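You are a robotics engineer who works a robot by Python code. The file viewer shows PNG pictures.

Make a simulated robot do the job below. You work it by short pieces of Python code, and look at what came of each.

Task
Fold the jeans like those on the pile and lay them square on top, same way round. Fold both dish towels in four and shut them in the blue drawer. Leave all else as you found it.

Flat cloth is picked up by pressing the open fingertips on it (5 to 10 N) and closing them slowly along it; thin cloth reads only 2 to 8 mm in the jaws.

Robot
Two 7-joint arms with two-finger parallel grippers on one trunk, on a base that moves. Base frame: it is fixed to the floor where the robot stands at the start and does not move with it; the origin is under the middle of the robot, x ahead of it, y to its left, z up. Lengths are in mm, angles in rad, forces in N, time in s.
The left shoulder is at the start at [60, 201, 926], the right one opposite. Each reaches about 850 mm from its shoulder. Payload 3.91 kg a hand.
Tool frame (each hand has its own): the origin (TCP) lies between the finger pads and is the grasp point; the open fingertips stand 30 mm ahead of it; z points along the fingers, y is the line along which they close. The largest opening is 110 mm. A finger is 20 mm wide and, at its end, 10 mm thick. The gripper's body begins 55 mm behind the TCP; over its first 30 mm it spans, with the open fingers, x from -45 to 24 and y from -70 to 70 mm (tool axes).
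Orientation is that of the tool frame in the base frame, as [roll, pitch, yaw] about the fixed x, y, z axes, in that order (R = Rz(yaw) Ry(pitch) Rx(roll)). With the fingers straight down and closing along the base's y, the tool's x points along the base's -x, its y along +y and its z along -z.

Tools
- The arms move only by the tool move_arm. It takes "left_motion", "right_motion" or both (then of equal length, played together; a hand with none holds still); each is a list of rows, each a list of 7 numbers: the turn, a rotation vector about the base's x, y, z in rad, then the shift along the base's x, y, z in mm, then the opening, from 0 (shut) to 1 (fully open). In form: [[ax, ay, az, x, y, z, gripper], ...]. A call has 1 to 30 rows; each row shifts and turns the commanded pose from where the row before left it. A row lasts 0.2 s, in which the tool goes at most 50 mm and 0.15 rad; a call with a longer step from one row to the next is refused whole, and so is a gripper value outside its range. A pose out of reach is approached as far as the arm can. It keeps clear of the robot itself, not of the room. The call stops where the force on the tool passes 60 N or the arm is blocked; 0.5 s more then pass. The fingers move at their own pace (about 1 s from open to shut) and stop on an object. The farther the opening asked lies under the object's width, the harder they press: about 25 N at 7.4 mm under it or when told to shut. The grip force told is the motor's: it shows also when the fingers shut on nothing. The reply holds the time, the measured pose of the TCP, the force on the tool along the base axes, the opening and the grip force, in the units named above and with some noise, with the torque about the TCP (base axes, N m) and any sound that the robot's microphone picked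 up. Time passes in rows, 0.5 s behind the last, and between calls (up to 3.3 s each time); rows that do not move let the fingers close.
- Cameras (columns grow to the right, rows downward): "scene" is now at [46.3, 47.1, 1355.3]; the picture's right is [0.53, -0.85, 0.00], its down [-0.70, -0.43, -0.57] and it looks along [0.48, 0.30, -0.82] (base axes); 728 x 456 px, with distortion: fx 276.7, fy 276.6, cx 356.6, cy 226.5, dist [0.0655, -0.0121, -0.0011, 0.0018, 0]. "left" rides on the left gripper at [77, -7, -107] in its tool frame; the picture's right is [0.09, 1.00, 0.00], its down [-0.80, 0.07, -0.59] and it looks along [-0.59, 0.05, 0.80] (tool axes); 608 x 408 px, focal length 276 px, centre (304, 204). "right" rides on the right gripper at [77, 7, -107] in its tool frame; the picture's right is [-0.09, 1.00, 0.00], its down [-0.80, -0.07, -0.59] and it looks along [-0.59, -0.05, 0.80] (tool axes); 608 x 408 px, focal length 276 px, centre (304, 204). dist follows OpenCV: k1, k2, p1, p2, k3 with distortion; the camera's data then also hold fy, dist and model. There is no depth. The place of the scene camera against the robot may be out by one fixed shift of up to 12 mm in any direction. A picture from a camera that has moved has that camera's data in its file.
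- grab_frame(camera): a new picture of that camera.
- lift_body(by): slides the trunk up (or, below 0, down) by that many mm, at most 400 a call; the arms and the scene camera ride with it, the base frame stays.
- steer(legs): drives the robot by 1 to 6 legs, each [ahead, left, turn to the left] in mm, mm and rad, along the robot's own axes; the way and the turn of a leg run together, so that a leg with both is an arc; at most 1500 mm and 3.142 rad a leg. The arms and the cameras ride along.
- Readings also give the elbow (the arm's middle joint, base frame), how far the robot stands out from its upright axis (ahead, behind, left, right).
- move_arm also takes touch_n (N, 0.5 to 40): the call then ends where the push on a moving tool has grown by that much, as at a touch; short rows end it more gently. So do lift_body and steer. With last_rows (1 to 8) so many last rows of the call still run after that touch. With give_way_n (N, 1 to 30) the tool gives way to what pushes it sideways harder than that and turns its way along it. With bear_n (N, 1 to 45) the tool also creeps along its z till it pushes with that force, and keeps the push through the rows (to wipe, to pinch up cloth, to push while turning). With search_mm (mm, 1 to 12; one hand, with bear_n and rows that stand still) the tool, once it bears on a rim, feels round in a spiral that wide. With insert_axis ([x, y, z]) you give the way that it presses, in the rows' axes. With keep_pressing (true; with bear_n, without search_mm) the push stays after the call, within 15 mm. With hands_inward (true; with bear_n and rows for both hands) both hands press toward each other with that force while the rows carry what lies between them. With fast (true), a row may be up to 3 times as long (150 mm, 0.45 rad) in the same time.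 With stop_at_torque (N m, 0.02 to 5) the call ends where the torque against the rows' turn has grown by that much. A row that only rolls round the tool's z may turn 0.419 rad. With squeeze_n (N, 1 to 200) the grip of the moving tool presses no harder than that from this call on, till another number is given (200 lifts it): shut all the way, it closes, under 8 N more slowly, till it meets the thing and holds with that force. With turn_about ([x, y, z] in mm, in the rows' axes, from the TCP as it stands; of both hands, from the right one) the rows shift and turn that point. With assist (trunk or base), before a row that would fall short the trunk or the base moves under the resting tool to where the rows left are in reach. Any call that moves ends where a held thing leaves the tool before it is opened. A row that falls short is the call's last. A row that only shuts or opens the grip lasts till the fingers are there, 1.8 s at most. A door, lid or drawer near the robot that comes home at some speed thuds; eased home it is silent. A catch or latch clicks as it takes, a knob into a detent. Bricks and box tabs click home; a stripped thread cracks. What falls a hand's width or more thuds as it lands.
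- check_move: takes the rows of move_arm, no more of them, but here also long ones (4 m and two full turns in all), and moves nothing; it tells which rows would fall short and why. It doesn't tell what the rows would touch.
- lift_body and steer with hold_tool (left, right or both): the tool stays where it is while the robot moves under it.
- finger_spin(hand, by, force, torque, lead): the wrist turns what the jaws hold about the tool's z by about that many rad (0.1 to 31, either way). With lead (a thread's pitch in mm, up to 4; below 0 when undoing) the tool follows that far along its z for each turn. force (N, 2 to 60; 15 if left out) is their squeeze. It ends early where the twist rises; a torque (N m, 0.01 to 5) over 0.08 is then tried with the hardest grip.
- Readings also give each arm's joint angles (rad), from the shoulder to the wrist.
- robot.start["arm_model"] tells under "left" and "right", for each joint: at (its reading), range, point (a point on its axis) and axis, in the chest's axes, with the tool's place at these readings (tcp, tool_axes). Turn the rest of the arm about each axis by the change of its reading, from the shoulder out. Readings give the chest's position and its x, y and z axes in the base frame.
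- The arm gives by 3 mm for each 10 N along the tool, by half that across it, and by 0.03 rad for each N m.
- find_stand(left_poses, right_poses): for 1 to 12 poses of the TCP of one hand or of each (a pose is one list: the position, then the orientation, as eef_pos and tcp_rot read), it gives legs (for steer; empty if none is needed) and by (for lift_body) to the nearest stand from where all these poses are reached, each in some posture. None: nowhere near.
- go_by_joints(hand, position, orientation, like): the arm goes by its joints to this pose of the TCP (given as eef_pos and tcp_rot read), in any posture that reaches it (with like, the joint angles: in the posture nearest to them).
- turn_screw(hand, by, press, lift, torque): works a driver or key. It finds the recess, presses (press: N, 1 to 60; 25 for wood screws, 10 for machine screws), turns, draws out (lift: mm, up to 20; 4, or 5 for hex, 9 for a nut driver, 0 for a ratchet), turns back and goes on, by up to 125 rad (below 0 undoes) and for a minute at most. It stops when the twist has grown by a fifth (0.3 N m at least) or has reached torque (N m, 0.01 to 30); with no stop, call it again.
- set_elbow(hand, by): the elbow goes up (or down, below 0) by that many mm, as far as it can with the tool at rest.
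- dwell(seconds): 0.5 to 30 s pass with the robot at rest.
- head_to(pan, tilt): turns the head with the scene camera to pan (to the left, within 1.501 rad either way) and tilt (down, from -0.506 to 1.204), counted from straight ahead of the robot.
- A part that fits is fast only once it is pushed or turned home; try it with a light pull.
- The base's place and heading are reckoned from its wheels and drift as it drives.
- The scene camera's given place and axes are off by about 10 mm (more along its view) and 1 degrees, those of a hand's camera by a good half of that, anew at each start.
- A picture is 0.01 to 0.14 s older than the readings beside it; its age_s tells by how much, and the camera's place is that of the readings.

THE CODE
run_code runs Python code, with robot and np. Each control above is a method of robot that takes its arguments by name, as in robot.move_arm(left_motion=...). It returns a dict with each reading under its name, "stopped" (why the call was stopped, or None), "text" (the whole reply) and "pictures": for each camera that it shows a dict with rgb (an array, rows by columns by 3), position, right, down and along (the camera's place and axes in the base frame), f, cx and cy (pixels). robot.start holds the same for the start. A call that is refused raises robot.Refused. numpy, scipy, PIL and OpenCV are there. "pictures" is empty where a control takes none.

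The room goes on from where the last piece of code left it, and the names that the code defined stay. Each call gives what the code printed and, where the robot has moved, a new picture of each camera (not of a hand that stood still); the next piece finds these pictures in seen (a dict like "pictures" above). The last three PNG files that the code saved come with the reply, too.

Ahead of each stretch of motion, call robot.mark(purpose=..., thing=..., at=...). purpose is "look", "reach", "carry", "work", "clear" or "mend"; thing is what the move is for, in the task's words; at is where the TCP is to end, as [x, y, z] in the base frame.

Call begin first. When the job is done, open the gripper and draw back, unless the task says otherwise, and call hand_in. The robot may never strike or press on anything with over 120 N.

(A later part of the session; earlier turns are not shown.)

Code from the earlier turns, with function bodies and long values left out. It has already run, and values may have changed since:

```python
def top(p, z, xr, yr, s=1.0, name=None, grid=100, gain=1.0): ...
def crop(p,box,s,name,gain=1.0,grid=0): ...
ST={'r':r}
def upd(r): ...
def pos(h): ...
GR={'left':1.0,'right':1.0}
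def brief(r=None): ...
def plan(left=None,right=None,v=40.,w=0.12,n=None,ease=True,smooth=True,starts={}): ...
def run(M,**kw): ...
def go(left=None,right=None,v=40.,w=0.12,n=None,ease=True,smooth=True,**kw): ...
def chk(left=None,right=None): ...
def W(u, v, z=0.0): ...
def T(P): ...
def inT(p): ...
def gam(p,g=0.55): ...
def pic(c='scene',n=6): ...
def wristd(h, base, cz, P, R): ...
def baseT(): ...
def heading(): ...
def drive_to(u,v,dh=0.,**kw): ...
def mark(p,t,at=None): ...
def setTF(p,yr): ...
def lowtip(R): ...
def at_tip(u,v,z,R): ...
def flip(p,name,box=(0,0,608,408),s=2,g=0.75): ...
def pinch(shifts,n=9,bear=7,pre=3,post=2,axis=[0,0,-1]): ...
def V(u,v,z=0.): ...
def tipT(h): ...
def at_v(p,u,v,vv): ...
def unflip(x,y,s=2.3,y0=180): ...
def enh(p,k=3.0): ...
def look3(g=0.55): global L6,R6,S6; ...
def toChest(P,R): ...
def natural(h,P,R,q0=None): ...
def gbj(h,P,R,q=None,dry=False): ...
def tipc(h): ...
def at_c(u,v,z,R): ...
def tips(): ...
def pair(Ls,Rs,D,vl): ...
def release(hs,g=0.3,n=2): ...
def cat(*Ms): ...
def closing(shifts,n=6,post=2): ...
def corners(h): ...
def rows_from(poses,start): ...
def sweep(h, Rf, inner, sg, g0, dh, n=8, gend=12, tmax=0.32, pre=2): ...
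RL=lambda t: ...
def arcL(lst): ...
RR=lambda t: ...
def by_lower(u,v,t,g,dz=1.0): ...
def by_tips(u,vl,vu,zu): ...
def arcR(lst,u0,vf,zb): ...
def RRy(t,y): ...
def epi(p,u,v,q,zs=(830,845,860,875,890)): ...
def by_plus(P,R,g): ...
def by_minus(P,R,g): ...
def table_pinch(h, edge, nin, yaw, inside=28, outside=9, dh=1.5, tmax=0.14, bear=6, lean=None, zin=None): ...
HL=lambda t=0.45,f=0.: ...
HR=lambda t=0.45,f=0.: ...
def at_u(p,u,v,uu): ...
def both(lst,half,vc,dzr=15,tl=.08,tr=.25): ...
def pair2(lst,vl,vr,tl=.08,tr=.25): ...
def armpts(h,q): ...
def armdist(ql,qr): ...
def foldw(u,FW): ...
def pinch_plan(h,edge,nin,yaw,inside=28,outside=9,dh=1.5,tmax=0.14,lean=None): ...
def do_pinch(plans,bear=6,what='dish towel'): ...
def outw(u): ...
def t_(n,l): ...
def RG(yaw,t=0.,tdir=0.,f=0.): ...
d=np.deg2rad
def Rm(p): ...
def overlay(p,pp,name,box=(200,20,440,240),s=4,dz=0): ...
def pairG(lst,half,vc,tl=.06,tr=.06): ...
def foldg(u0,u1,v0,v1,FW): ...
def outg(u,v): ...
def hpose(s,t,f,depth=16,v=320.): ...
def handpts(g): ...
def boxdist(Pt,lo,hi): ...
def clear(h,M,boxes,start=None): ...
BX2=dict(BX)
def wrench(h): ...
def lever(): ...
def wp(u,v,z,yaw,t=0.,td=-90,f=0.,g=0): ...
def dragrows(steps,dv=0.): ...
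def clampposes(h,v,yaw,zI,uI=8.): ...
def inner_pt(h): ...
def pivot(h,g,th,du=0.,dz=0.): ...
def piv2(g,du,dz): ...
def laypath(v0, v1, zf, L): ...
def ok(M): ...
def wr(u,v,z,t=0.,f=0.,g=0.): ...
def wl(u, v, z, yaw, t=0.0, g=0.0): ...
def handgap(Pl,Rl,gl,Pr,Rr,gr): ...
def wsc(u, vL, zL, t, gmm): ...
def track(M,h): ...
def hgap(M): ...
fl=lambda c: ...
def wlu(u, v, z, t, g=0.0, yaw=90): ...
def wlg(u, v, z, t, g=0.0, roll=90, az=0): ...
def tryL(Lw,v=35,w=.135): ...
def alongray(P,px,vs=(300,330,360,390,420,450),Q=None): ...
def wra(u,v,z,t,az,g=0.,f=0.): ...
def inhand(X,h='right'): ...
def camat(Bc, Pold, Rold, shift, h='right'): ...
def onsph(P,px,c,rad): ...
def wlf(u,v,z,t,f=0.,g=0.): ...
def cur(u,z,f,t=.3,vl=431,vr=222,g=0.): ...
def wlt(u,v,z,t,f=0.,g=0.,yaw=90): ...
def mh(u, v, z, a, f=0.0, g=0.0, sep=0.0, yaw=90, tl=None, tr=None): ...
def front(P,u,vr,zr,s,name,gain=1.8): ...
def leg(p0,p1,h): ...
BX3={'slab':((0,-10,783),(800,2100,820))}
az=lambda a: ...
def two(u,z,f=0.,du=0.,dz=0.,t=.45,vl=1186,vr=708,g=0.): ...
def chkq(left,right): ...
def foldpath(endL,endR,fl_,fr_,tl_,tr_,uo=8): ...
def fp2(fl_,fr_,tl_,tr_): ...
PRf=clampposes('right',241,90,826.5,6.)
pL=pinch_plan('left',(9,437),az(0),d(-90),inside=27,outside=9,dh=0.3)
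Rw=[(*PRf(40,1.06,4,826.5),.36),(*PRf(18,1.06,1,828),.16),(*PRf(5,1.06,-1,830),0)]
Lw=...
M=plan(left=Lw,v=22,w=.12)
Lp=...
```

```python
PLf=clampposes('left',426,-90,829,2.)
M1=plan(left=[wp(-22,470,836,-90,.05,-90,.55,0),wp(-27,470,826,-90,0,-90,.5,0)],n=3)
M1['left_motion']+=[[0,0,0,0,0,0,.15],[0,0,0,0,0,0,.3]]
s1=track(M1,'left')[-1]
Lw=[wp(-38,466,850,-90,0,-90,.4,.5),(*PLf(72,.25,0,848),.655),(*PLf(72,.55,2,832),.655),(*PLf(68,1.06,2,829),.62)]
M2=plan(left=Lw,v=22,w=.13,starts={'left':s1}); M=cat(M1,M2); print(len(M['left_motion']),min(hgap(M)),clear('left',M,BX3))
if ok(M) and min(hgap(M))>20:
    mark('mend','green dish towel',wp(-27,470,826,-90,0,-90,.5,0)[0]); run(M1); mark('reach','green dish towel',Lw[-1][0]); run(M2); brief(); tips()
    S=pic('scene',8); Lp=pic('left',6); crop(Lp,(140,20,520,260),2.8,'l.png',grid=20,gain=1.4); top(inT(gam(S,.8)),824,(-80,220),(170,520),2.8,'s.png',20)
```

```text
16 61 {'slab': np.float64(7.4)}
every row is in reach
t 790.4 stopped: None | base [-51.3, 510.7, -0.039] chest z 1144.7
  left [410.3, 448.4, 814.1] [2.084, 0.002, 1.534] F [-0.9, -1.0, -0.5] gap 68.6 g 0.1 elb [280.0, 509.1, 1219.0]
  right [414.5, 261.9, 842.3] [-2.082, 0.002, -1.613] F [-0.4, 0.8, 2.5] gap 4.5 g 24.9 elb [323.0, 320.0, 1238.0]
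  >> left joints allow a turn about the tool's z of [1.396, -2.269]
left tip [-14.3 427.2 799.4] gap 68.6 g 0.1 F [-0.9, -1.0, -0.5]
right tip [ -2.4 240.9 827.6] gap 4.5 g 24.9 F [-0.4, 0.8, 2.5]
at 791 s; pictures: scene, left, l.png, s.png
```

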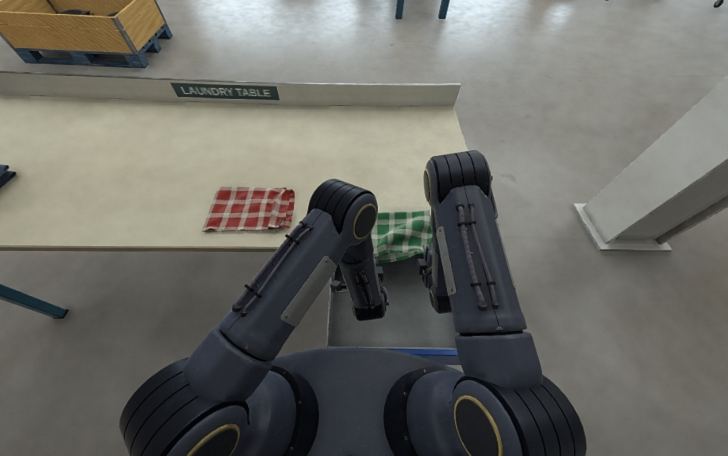

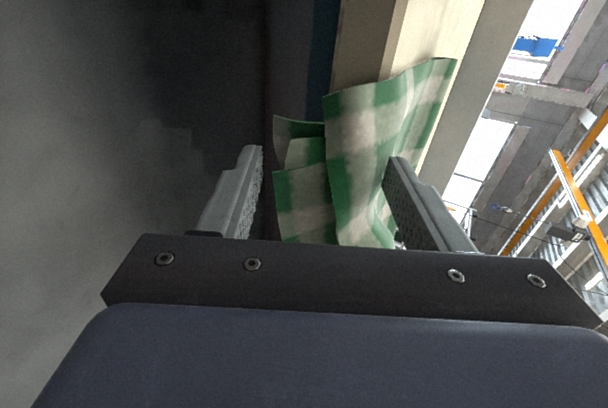

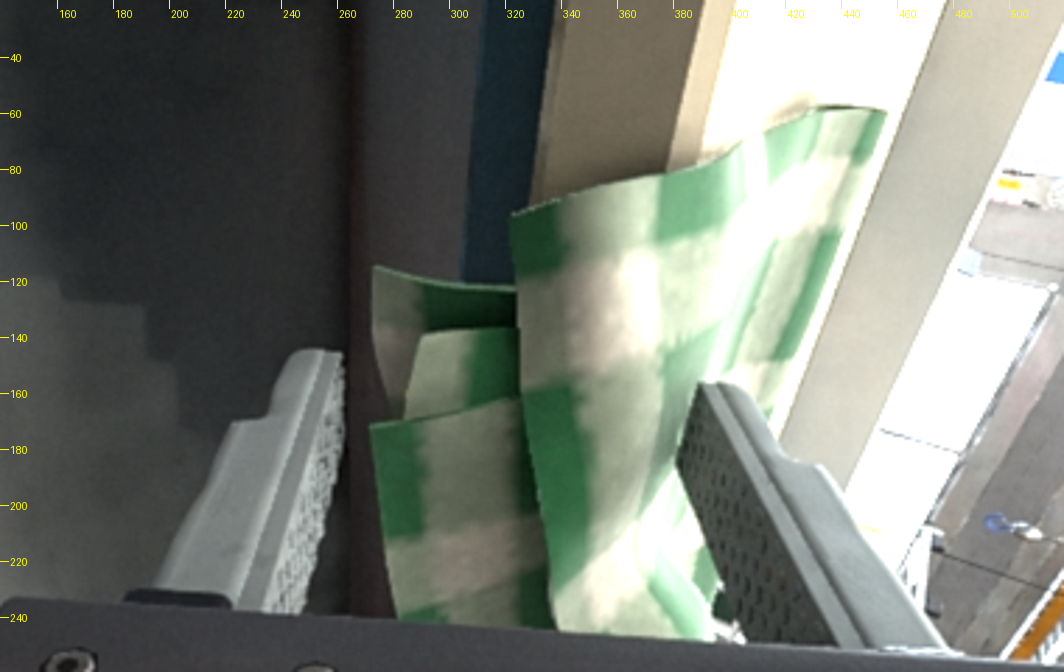

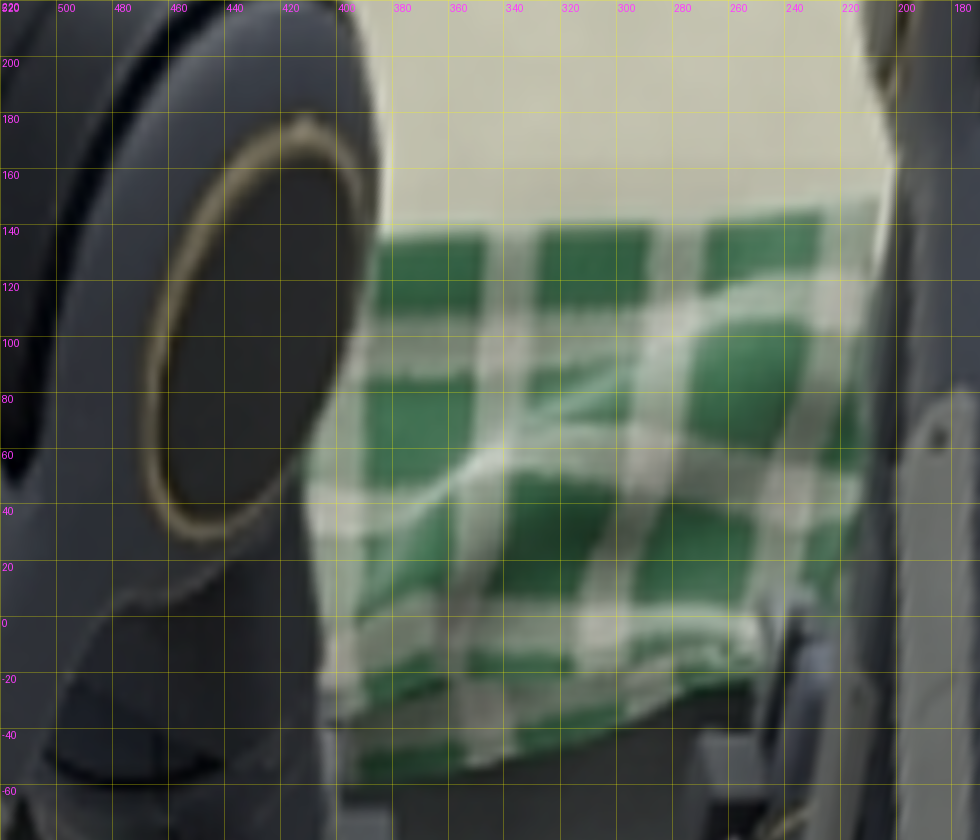

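```python
C=inT(Lp); A=inT(S)
for nm,p in (('L1',(322,96)),('L1 edge',(336,240)),('L2',(272,171)),('L2 edge',(281,240)),('L3',(290,139)),('L4',(273,115))):
    print(nm,[at_u(C,*p,u).round() for u in (-20,-30,-40,-50)])
```

```text
L1 [array([-20., 465., 795.]), array([-30., 468., 800.]), array([-40., 471., 804.]), array([-50., 474., 809.])]
L1 edge [array([-20., 383., 817.]), array([-30., 392., 820.]), array([-40., 402., 823.]), array([-50., 411., 826.])]
L2 [array([-20., 415., 768.]), array([-30., 422., 775.]), array([-40., 428., 781.]), array([-50., 435., 788.])]
L2 edge [array([-20., 361., 777.]), array([-30., 372., 783.]), array([-40., 383., 789.]), array([-50., 395., 795.])]
L3 [array([-20., 439., 779.]), array([-30., 444., 785.]), array([-40., 449., 791.]), array([-50., 454., 797.])]
L4 [array([-20., 450., 768.]), array([-30., 454., 774.]), array([-40., 458., 781.]), array([-50., 462., 788.])]
at 791 s; pictures: none, as the robot has not moved
```

```python
PLf=clampposes('left',407,-90,829,2.)
Lw=[(*PLf(70,1.06,2,831),.63)]
M=plan(left=Lw,n=2)
s1=track(M,'left')[-1]
M2=plan(left=[(*PLf(44,1.06,1,828),.4),(*PLf(20,1.06,-1,828),.18),(*PLf(5,1.06,-2,829),0)],n=5,ease=False,starts={'left':s1})
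for r_,g_ in zip(M2['left_motion'],(.5,.37,.24,.11,0.)): r_[6]=g_
M2['left_motion']+=[[0]*6+[0.]]*3
M=cat(M,M2); print(min(hgap(M)))
if ok(M) and min(hgap(M))>20:
    mark('work','green dish towel',PLf(5,1.06,-2,829)[0]); run(M); brief(); tips()
    Lp=pic('left',6); crop(Lp,(200,30,480,260),3.8,'l.png',grid=20,gain=1.3)
```

```text
42
every row is in reach
t 792.7 stopped: None | base [-51.3, 510.7, -0.039] chest z 1144.8
  left [420.2, 428.0, 842.1] [2.08, -0.002, 1.526] F [-2.4, -1.1, 1.1] gap 5.1 g 24.7 elb [273.0, 511.0, 1244.0]
  right [414.4, 261.9, 842.3] [-2.082, 0.002, -1.613] F [-0.2, 0.7, 2.3] gap 4.5 g 25.2 elb [323.0, 320.0, 1238.0]
  >> left_mean force [-2.38, -0.98, 0.17]
  >> right_mean force [-0.45, 0.7, 2.4]
  >> left joints allow a turn about the tool's z of [1.745, -2.443]
left tip [ -3.5 407.1 827.5] gap 5.1 g 24.7 F [-2.4, -1.1, 1.1]
right tip [ -2.5 240.9 827.6] gap 4.5 g 25.2 F [-0.2, 0.7, 2.3]
at 793 s; pictures: scene, left, l.png
```

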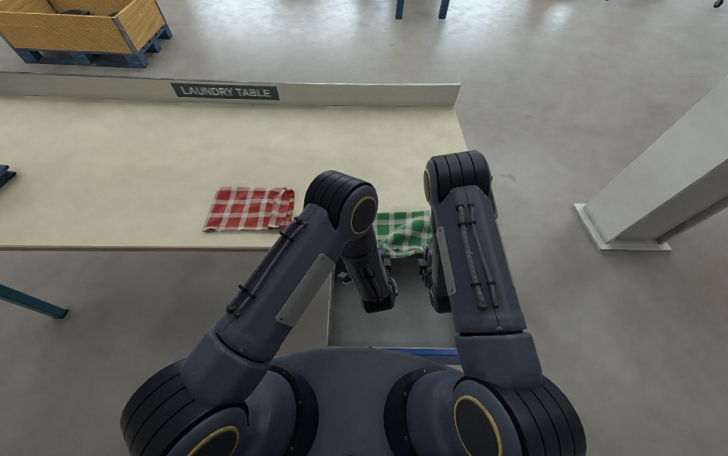

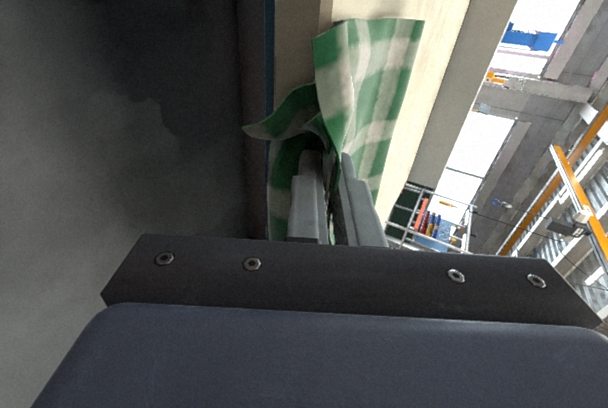

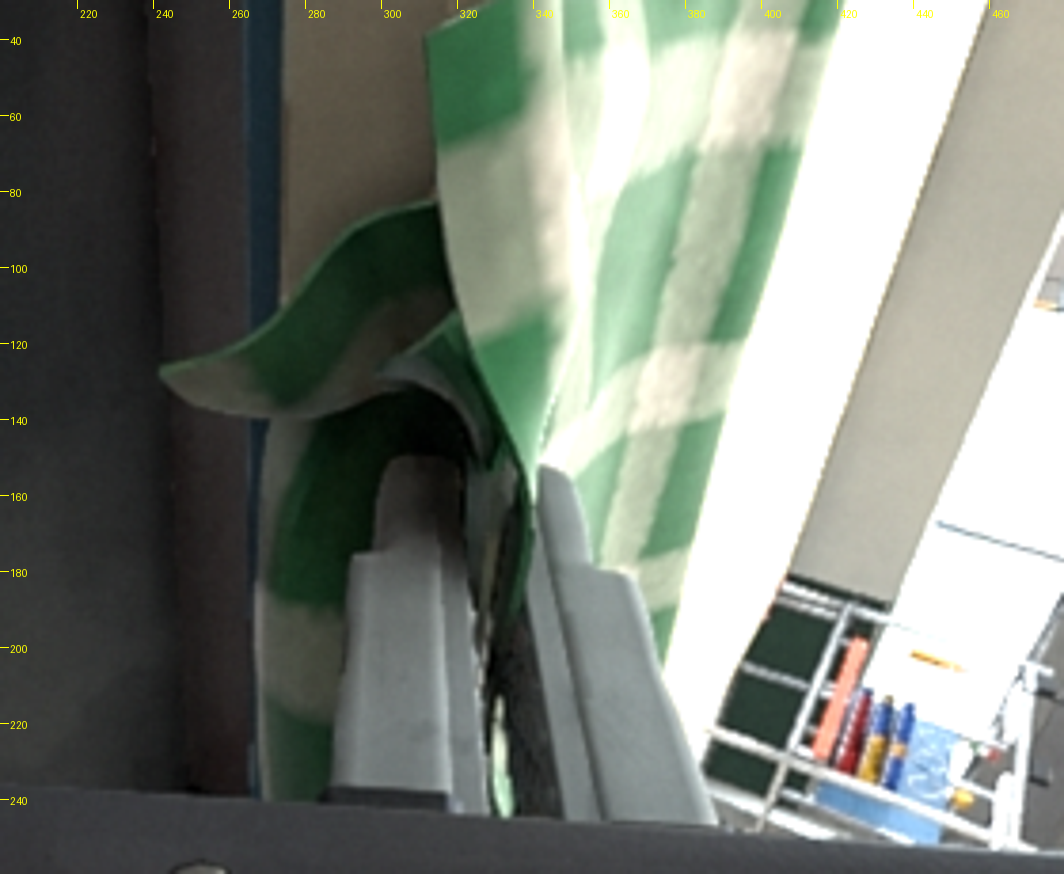

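```python
C=inT(Lp)
for p in ((266,190),(268,238),(270,142),(242,128)):
    print(p,[at_v(C,*p,v).round() for v in (380,395,410,425,440)])
print('slab lower edge',[at_v(C,273,60,v).round() for v in (430,450,470,490)])
```

```text
(266, 190) [array([-11., 380., 793.]), array([-30., 395., 806.]), array([-48., 410., 819.]), array([-66., 425., 832.]), array([-84., 440., 845.])]
(268, 238) [array([-47., 380., 820.]), array([-60., 395., 829.]), array([-73., 410., 838.]), array([-86., 425., 847.]), array([-99., 440., 856.])]
(270, 142) [array([ 51., 380., 753.]), array([ 24., 395., 772.]), array([ -4., 410., 791.]), array([-31., 425., 810.]), array([-59., 440., 829.])]
(242, 128) [array([ 60., 380., 715.]), array([ 31., 395., 739.]), array([  2., 410., 764.]), array([-26., 425., 789.]), array([-55., 440., 813.])]
slab lower edge [array([123., 430., 705.]), array([ 22., 450., 774.]), array([-78., 470., 843.]), array([-179.,  490.,  911.])]
at 793 s; pictures: none, as the robot has not moved
```

```python
def scoop(h,v,u,z,g,th=1.35):
    # (u,z): tip of the lower finger
    R=RG(d(-90 if h=='left' else 90),0,0,th); sg=1 if h=='left' else -1
    return W(u,v,z)+R.apply([0,sg*g/2,0])-R.apply([0,0,30]),R,(g/110 if g>6 else 0.)
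Lw=[(*PLf(45,1.12,-4,832),.41),scoop('left',407,-28,748,86),scoop('left',407,0,751,82),scoop('left',407,-6,775,56)]
M=plan(left=Lw,v=14,w=.1)
s1=track(M,'left')[-1]
M2=plan(left=[scoop('left',407,-6,800,30),scoop('left',407,-6,824,5)],n=4,ease=False,starts={'left':s1})
for r_,g_ in zip(M2['left_motion'],(.38,.25,.12,0.)): r_[6]=g_
M2['left_motion']+=[[0]*6+[0.]]*3
M=cat(M,M2); print(len(M['left_motion']),min(hgap(M)),fl(clear('left',M,{k:v for k,v in BX2.items() if k!='green'})),[round(r[6],2) for r in M['left_motion']])
if ok(M) and min(hgap(M))>20:
    mark('mend','green dish towel',scoop('left',407,-6,824,5)[0]); run(M); brief(); tips()
    Lp=pic('left',6); crop(Lp,(200,30,480,260),3.8,'l.png',grid=20,gain=1.3)
```

```text
15 42 {'slab': 5.5, 'apron': 35.7} [0.15, 0.39, 0.57, 0.74, 0.77, 0.75, 0.6, 0.51, 0.38, 0.25, 0.12, 0.0, 0.0, 0.0, 0.0]
every row is in reach
t 796.2 stopped: None | base [-51.3, 510.7, -0.039] chest z 1144.7
  left [415.5, 427.9, 832.3] [1.796, 0.004, 1.525] F [-0.7, -0.9, -0.6] gap 5.0 g 24.8 elb [256.0, 473.0, 1186.0]
  right [414.5, 261.8, 842.3] [-2.082, 0.002, -1.613] F [-0.7, 0.7, 2.5] gap 4.5 g 25.3 elb [323.0, 320.0, 1238.0]
  >> left_mean force [-0.64, -0.88, -0.55]
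  >> right_mean force [-0.69, 0.64, 2.52]
  >> left joints allow a turn about the tool's z of [0.873, -1.92]
left tip [ -5.2 406.7 825.6] gap 5.0 g 24.8 F [-0.7, -0.9, -0.6]
right tip [ -2.4 240.8 827.6] gap 4.5 g 25.3 F [-0.7, 0.7, 2.5]
at 796 s; pictures: scene, left, l.png
```

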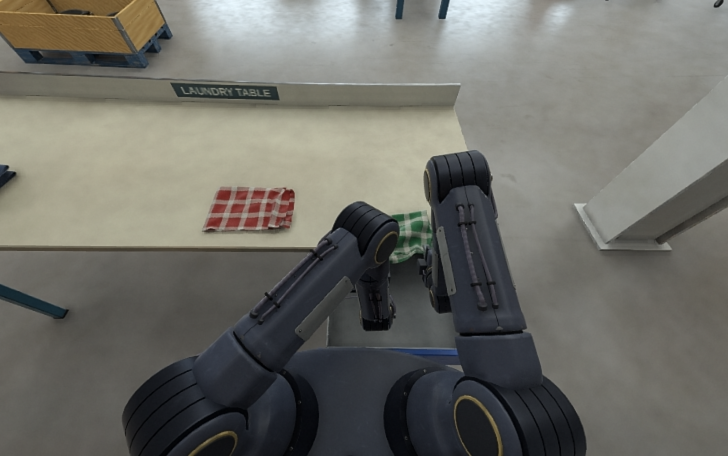

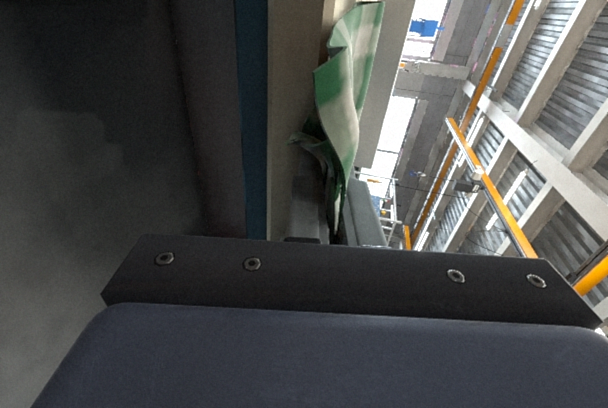

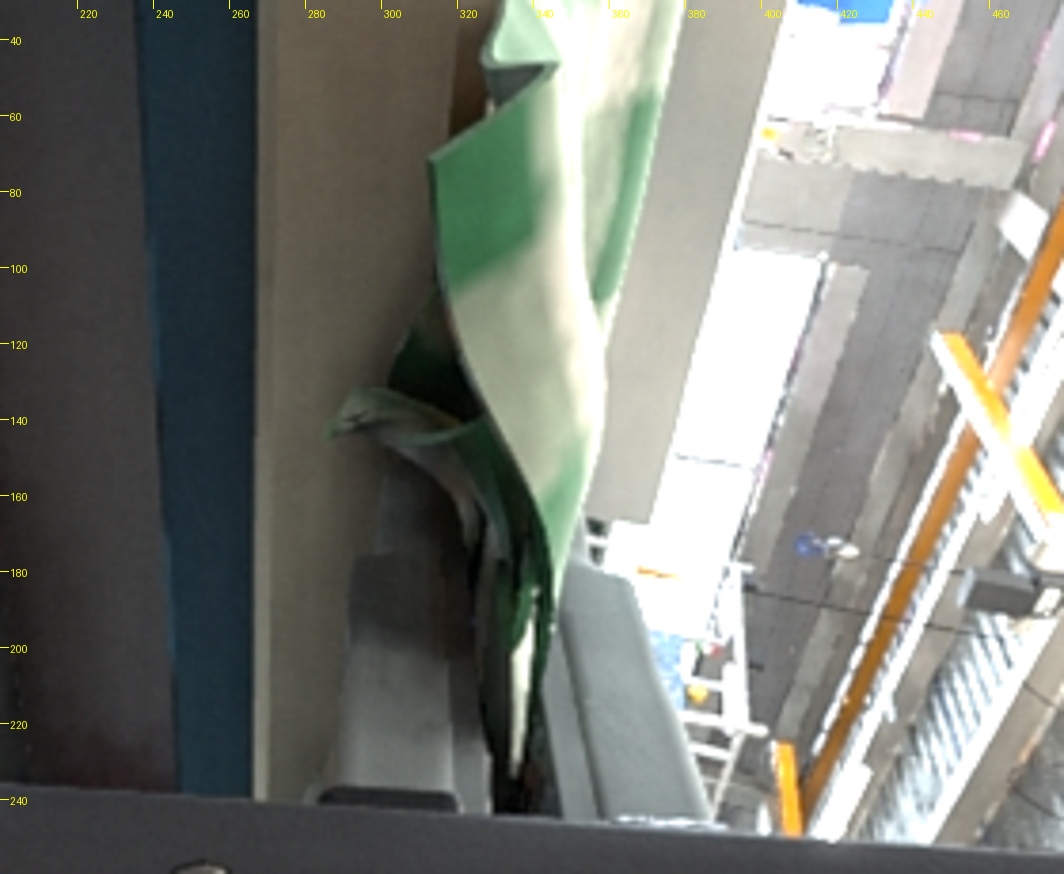

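```python
def g2(u,z,f,dz=-14,du=0.,g=0.,vl=409,vr=240,t=.06): return wlf(u+du,vl,z+dz,t,f,g),wr(u,vr,z,t,f,g)
way=[g2(-8,870,.95,-2,0,vl=407,vr=241),g2(-30,950,.55,-10),g2(-65,965,.35),g2(-72,850,.3)]
rest=[g2(-66,790,.4),g2(-85,762,.4),g2(-130,730,.3,-10,4),g2(-172,690,.15,-5,10),g2(-196,662,.03,0,14)]
chk(left=[w[0] for w in way+rest],right=[w[1] for w in way+rest])
BX4={k:v for k,v in BX2.items() if k!='green'}
M=plan(left=[w[0] for w in way],right=[w[1] for w in way],v=26,w=.11); print(len(M['left_motion']),min(hgap(M)),fl(clear('left',M,BX4)),fl(clear('right',M,BX4)))
if ok(M):
    mark('carry','green dish towel',way[-1][1][0]); run(M); brief(); tips()
```

```text
every row is in reach
16 44 {'slab': 7.1} {'slab': 7.6}
every row is in reach
t 800.4 stopped: None | base [-51.3, 510.7, -0.039] chest z 1144.7
  left [369.9, 433.9, 864.7] [2.84, 0.051, 1.515] F [-0.9, -0.7, -0.5] gap 5.0 g 24.9 elb [268.0, 589.0, 1336.0]
  right [363.0, 262.1, 878.6] [-2.841, 0.052, -1.597] F [0.0, 0.3, 0.0] gap 4.2 g 25.0 elb [236.0, 253.0, 1381.0]
  >> left joints allow a turn about the tool's z of [3.316, -4.887]
  >> right joints allow a turn about the tool's z of [6.283, -2.793]
left tip [-71.3 409.3 836.1] gap 5.0 g 24.9 F [-0.9, -0.7, -0.5]
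right tip [-71.2 240.6 850. ] gap 4.2 g 25.0 F [0.0, 0.3, 0.0]
at 800 s; pictures: scene, right, left
```

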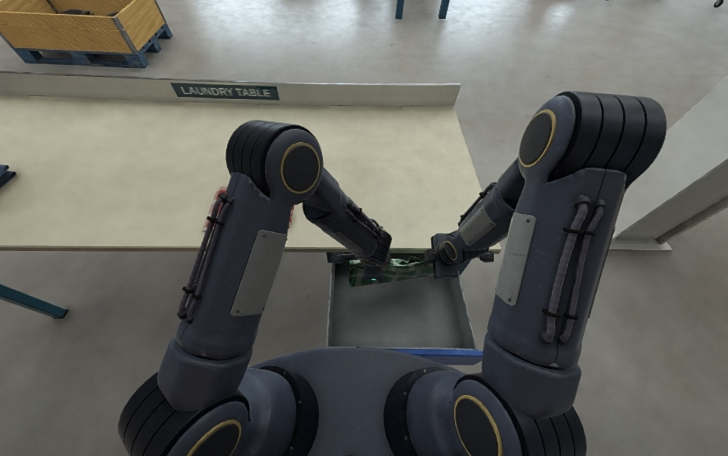

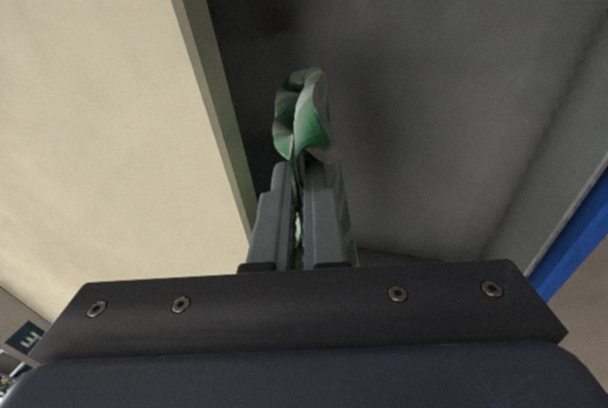

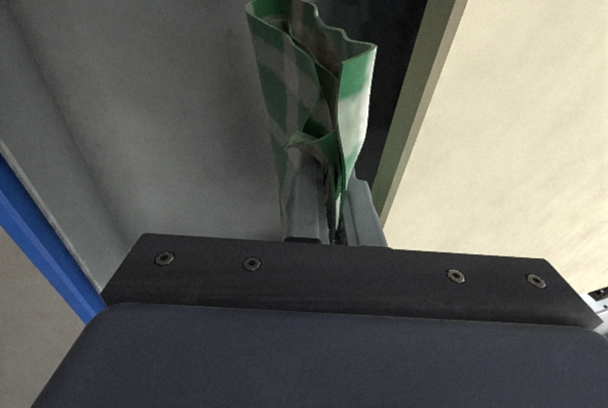

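```python
S=pic('scene',4); Rp=pic('right',4); Lp=pic('left',4);A=inT(S);B=inT(Rp);C=inT(Lp)
crop(S,(320,200,500,350),5,'s.png',gain=1.5,grid=10); crop(Rp,(130,0,480,280),2.8,'r.png',gain=1.4,grid=20); crop(Lp,(130,0,480,280),2.8,'l.png',gain=1.3,grid=20)
```

```text
at 802 s; pictures: s.png, r.png, l.png
```

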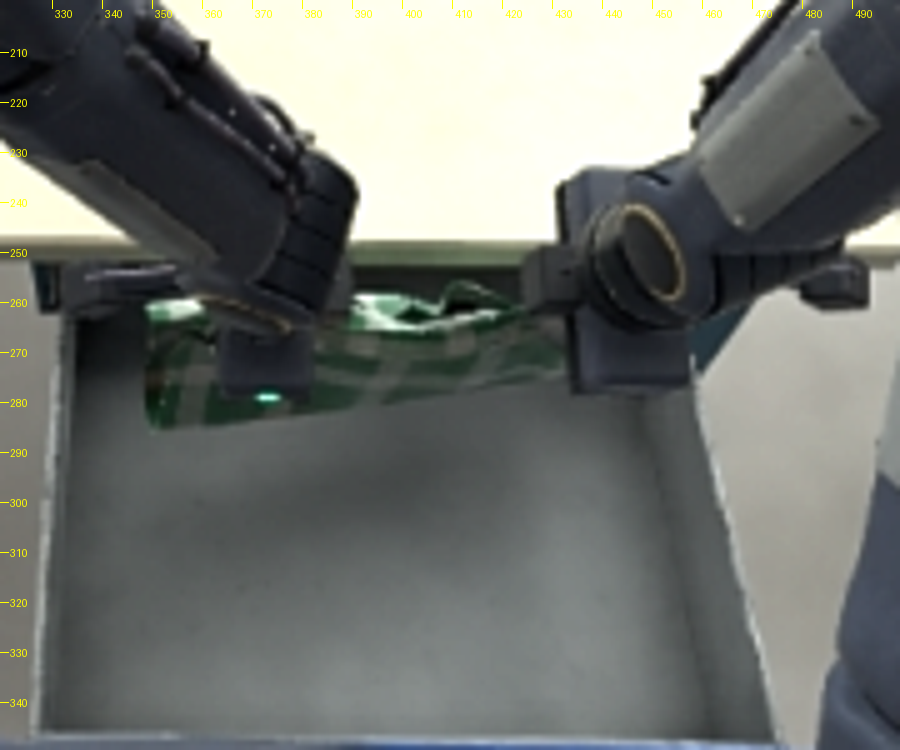

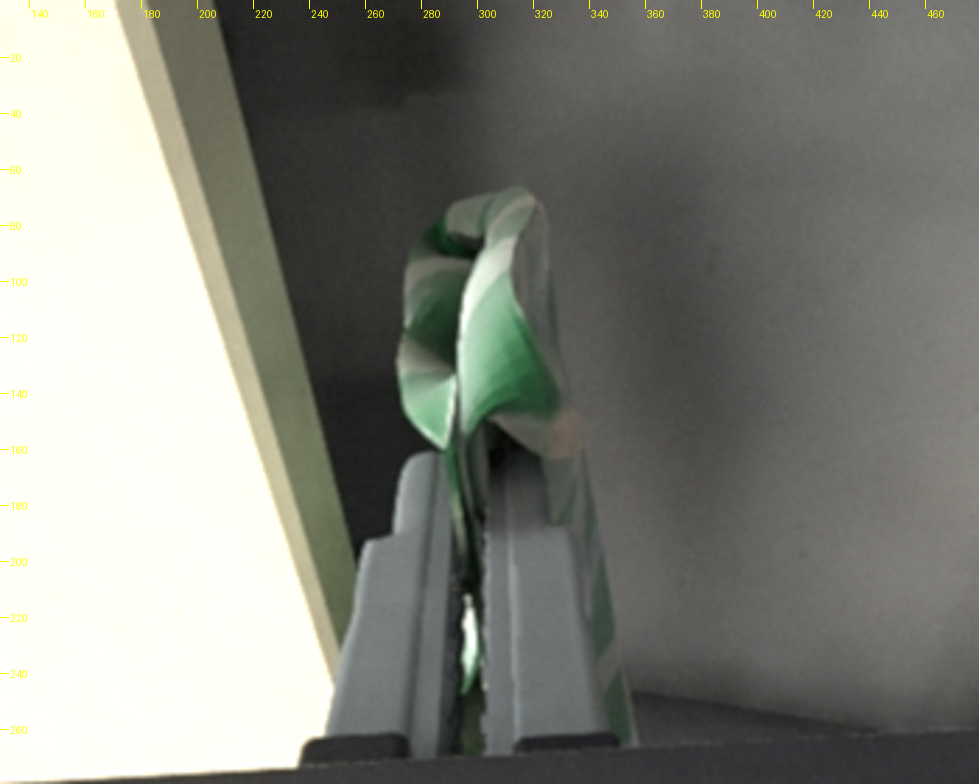

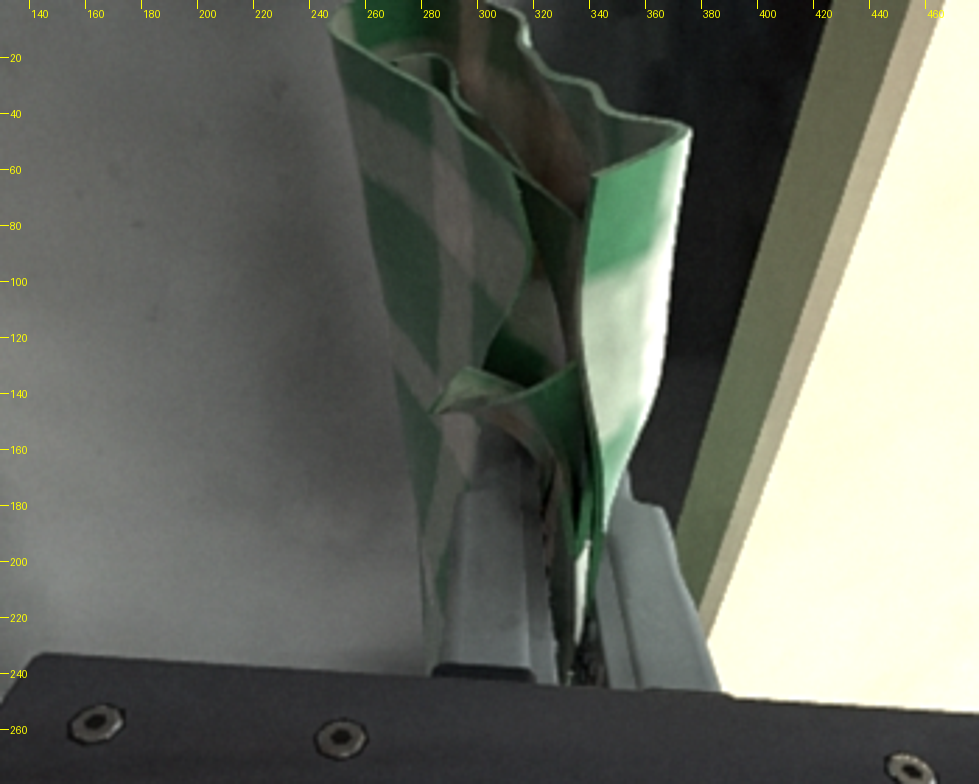

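```python
t_('left bottom',[(A,351,286),(C,249,10)]); print(onsph(B,(312,67),tipc('right'),150),[at_v(B,312,67,v).round() for v in (205,215,225,240)])
print([at_u(A,432,275,u).round() for u in (-40,-50,-60,-70)])
```

```text
left bottom (array([-98.8, 471.8, 742.6]), [1.3085012541351637, 1.3085012541350836])
[-40.1 220.3 704.7] [array([-58., 205., 767.]), array([-46., 215., 726.]), array([-35., 225., 685.]), array([-17., 240., 624.])]
[array([-40., 198., 704.]), array([-50., 204., 725.]), array([-60., 211., 746.]), array([-70., 217., 767.])]
at 802 s; pictures: none, as the robot has not moved
```

```python
way=[g2(-140,828,.08,-22),g2(-188,792,-.15,-30),g2(-188,758,-.2,-30,-2),g2(-163,722,-.2,-24,-8),g2(-127,682,-.1,-12,-17),g2(-96,652,0,-2,-23)]
M=plan(left=[w[0] for w in way],right=[w[1] for w in way],v=20,w=.1); cl=fl(clear('left',M,BX4)),fl(clear('right',M,BX4)); print(len(M['left_motion']),min(hgap(M)),cl)
if ok(M) and min([99]+[x for c in cl for x in c.values()])>10:
    mark('carry','green dish towel',way[-1][1][0]); run(M); brief(); tips()
    S=pic('scene',4); Rp=pic('right',4); Lp=pic('left',4);A=inT(S);B=inT(Rp);C=inT(Lp)
    crop(S,(310,230,490,360),5.5,'s.png',gain=1.6,grid=10); crop(Rp,(130,0,608,280),2.1,'r.png',gain=1.4,grid=20); crop(Lp,(0,0,480,280),2.1,'l.png',gain=1.3,grid=20)
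```

```text
18 59 ({'wallL': 32.8, 'floor': 21.4}, {'slab': 29.3, 'wallR': 34.2, 'floor': 23.4})
every row is in reach
t 805.7 stopped: None | base [-51.3, 510.7, -0.039] chest z 1144.2
  left [331.4, 435.5, 680.0] [-3.14, 0.059, 1.529] F [-1.2, -1.4, -0.2] gap 5.0 g 24.5 elb [330.0, 585.0, 1166.0]
  right [346.4, 262.0, 681.3] [3.14, 0.065, -1.613] F [0.2, 0.8, 0.6] gap 4.2 g 25.0 elb [323.0, 222.0, 1197.0]
  >> left joints allow a turn about the tool's z of [2.967, -4.887]
  >> right joints allow a turn about the tool's z of [5.934, -2.443]
left tip [-118.8  409.2  650.1] gap 5.0 g 24.5 F [-1.2, -1.4, -0.2]
right tip [-96.7 240.2 651.4] gap 4.2 g 25.0 F [0.2, 0.8, 0.6]
at 806 s; pictures: scene, right, left, s.png, r.png, l.png
```

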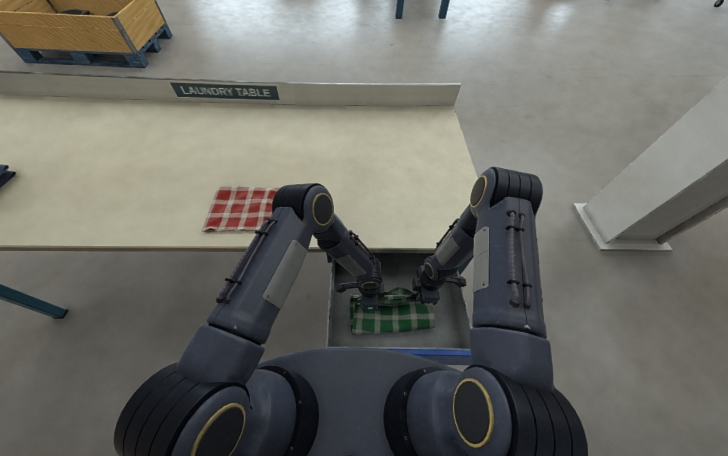

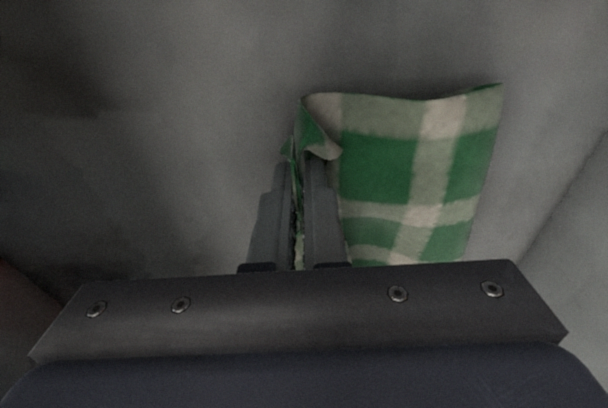

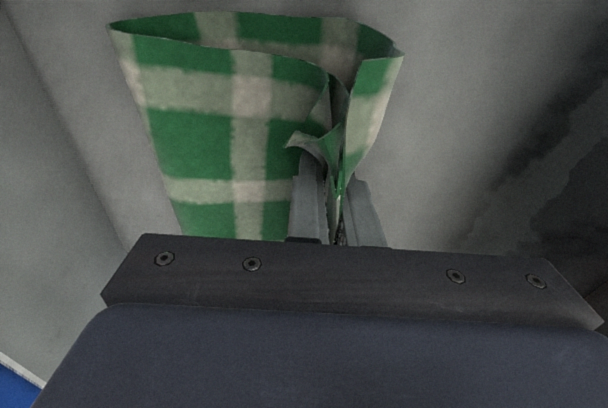

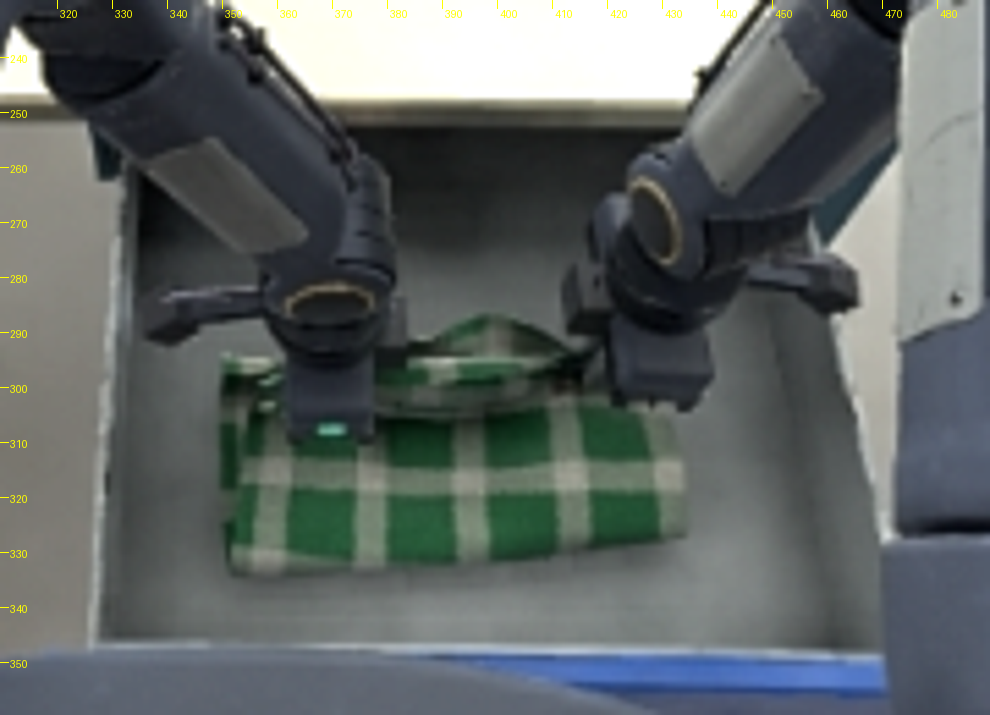

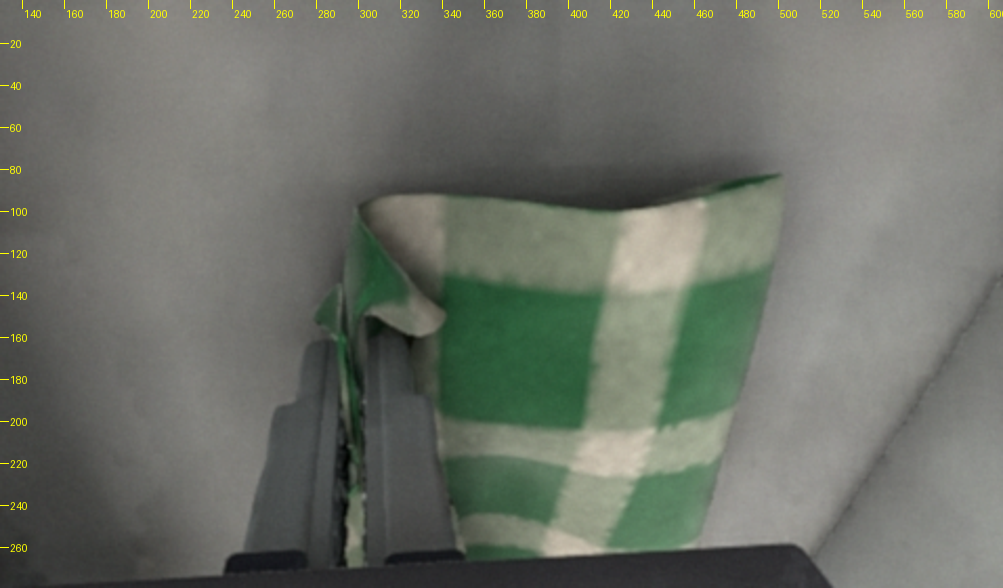

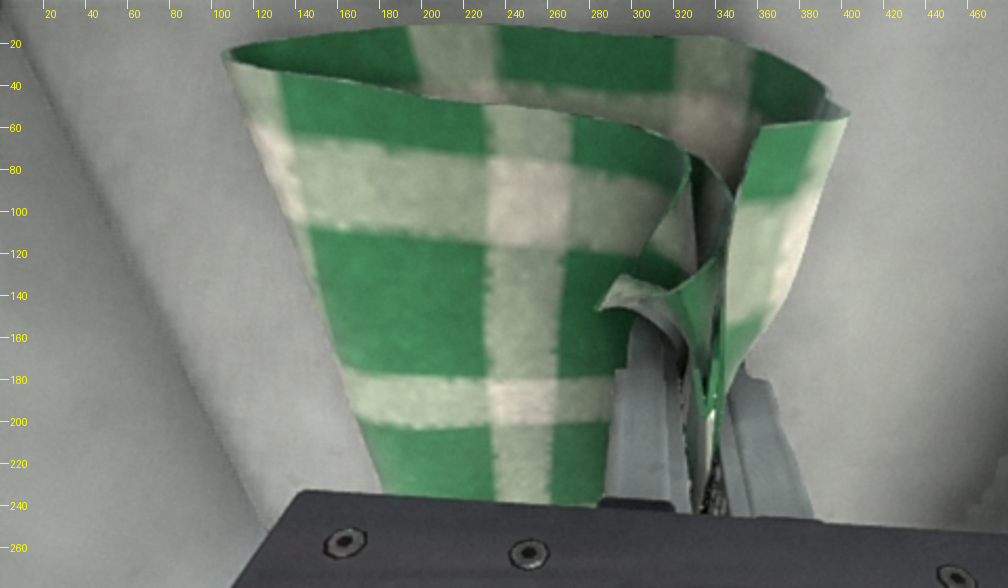

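```python
rel=release(('left','right'),.3,2)
way=[g2(-78,660,.2,4,-14,.3),g2(-58,685,.38,8,-8,.3),g2(-75,745,.35,0,0,.3),g2(-125,830,.15,0,0,.4,vl=440,vr=215)]
M3=plan(left=[w[0] for w in way],right=[w[1] for w in way],v=22,w=.1)
cl=fl(clear('left',M3,BX4)),fl(clear('right',M3,BX4)); print(len(M3['left_motion']),min(hgap(M3)),cl)
M=cat(rel,M3)
if ok(M) and min([99]+[x for c in cl for x in c.values()])>10:
    mark('clear','green dish towel',way[-1][1][0]); run(M); brief(); tips()
    S=pic('scene',6); Rp=pic('right',6); Lp=pic('left',6);A=inT(S);B=inT(Rp);C=inT(Lp)
    for P,nm in ((S,'s.png'),(Rp,'r.png'),(Lp,'l.png')): top(inT(gam(P,.65)),637,(-290,30),(150,530),2.6,nm,20)
else: GR['left']=GR['right']=0.
```

```text
13 59 ({'slab': 31.1, 'wallL': 33.5, 'floor': 22.0}, {'slab': 23.0, 'wallR': 32.7, 'floor': 22.1})
every row is in reach
t 819.4 stopped: None | base [-51.3, 510.7, -0.039] chest z 1145.9
  left [321.8, 467.0, 859.6] [2.986, 0.059, 1.518] F [-1.3, -1.0, -0.8] gap 42.9 g 0.0 elb [242.0, 571.0, 1358.0]
  right [312.9, 238.3, 860.2] [-2.992, 0.061, -1.606] F [0.7, 0.5, -0.1] gap 44.2 g 0.0 elb [233.0, 211.0, 1372.0]
  >> left joints allow a turn about the tool's z of [3.142, -5.061]
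  >> right joints allow a turn about the tool's z of [6.283, -4.014]
left tip [-125.   440.2  830. ] gap 42.9 g 0.0 F [-1.3, -1.0, -0.8]
right tip [-124.6  215.   830.6] gap 44.2 g 0.0 F [0.7, 0.5, -0.1]
at 819 s; pictures: scene, right, left, s.png, r.png, l.png
```

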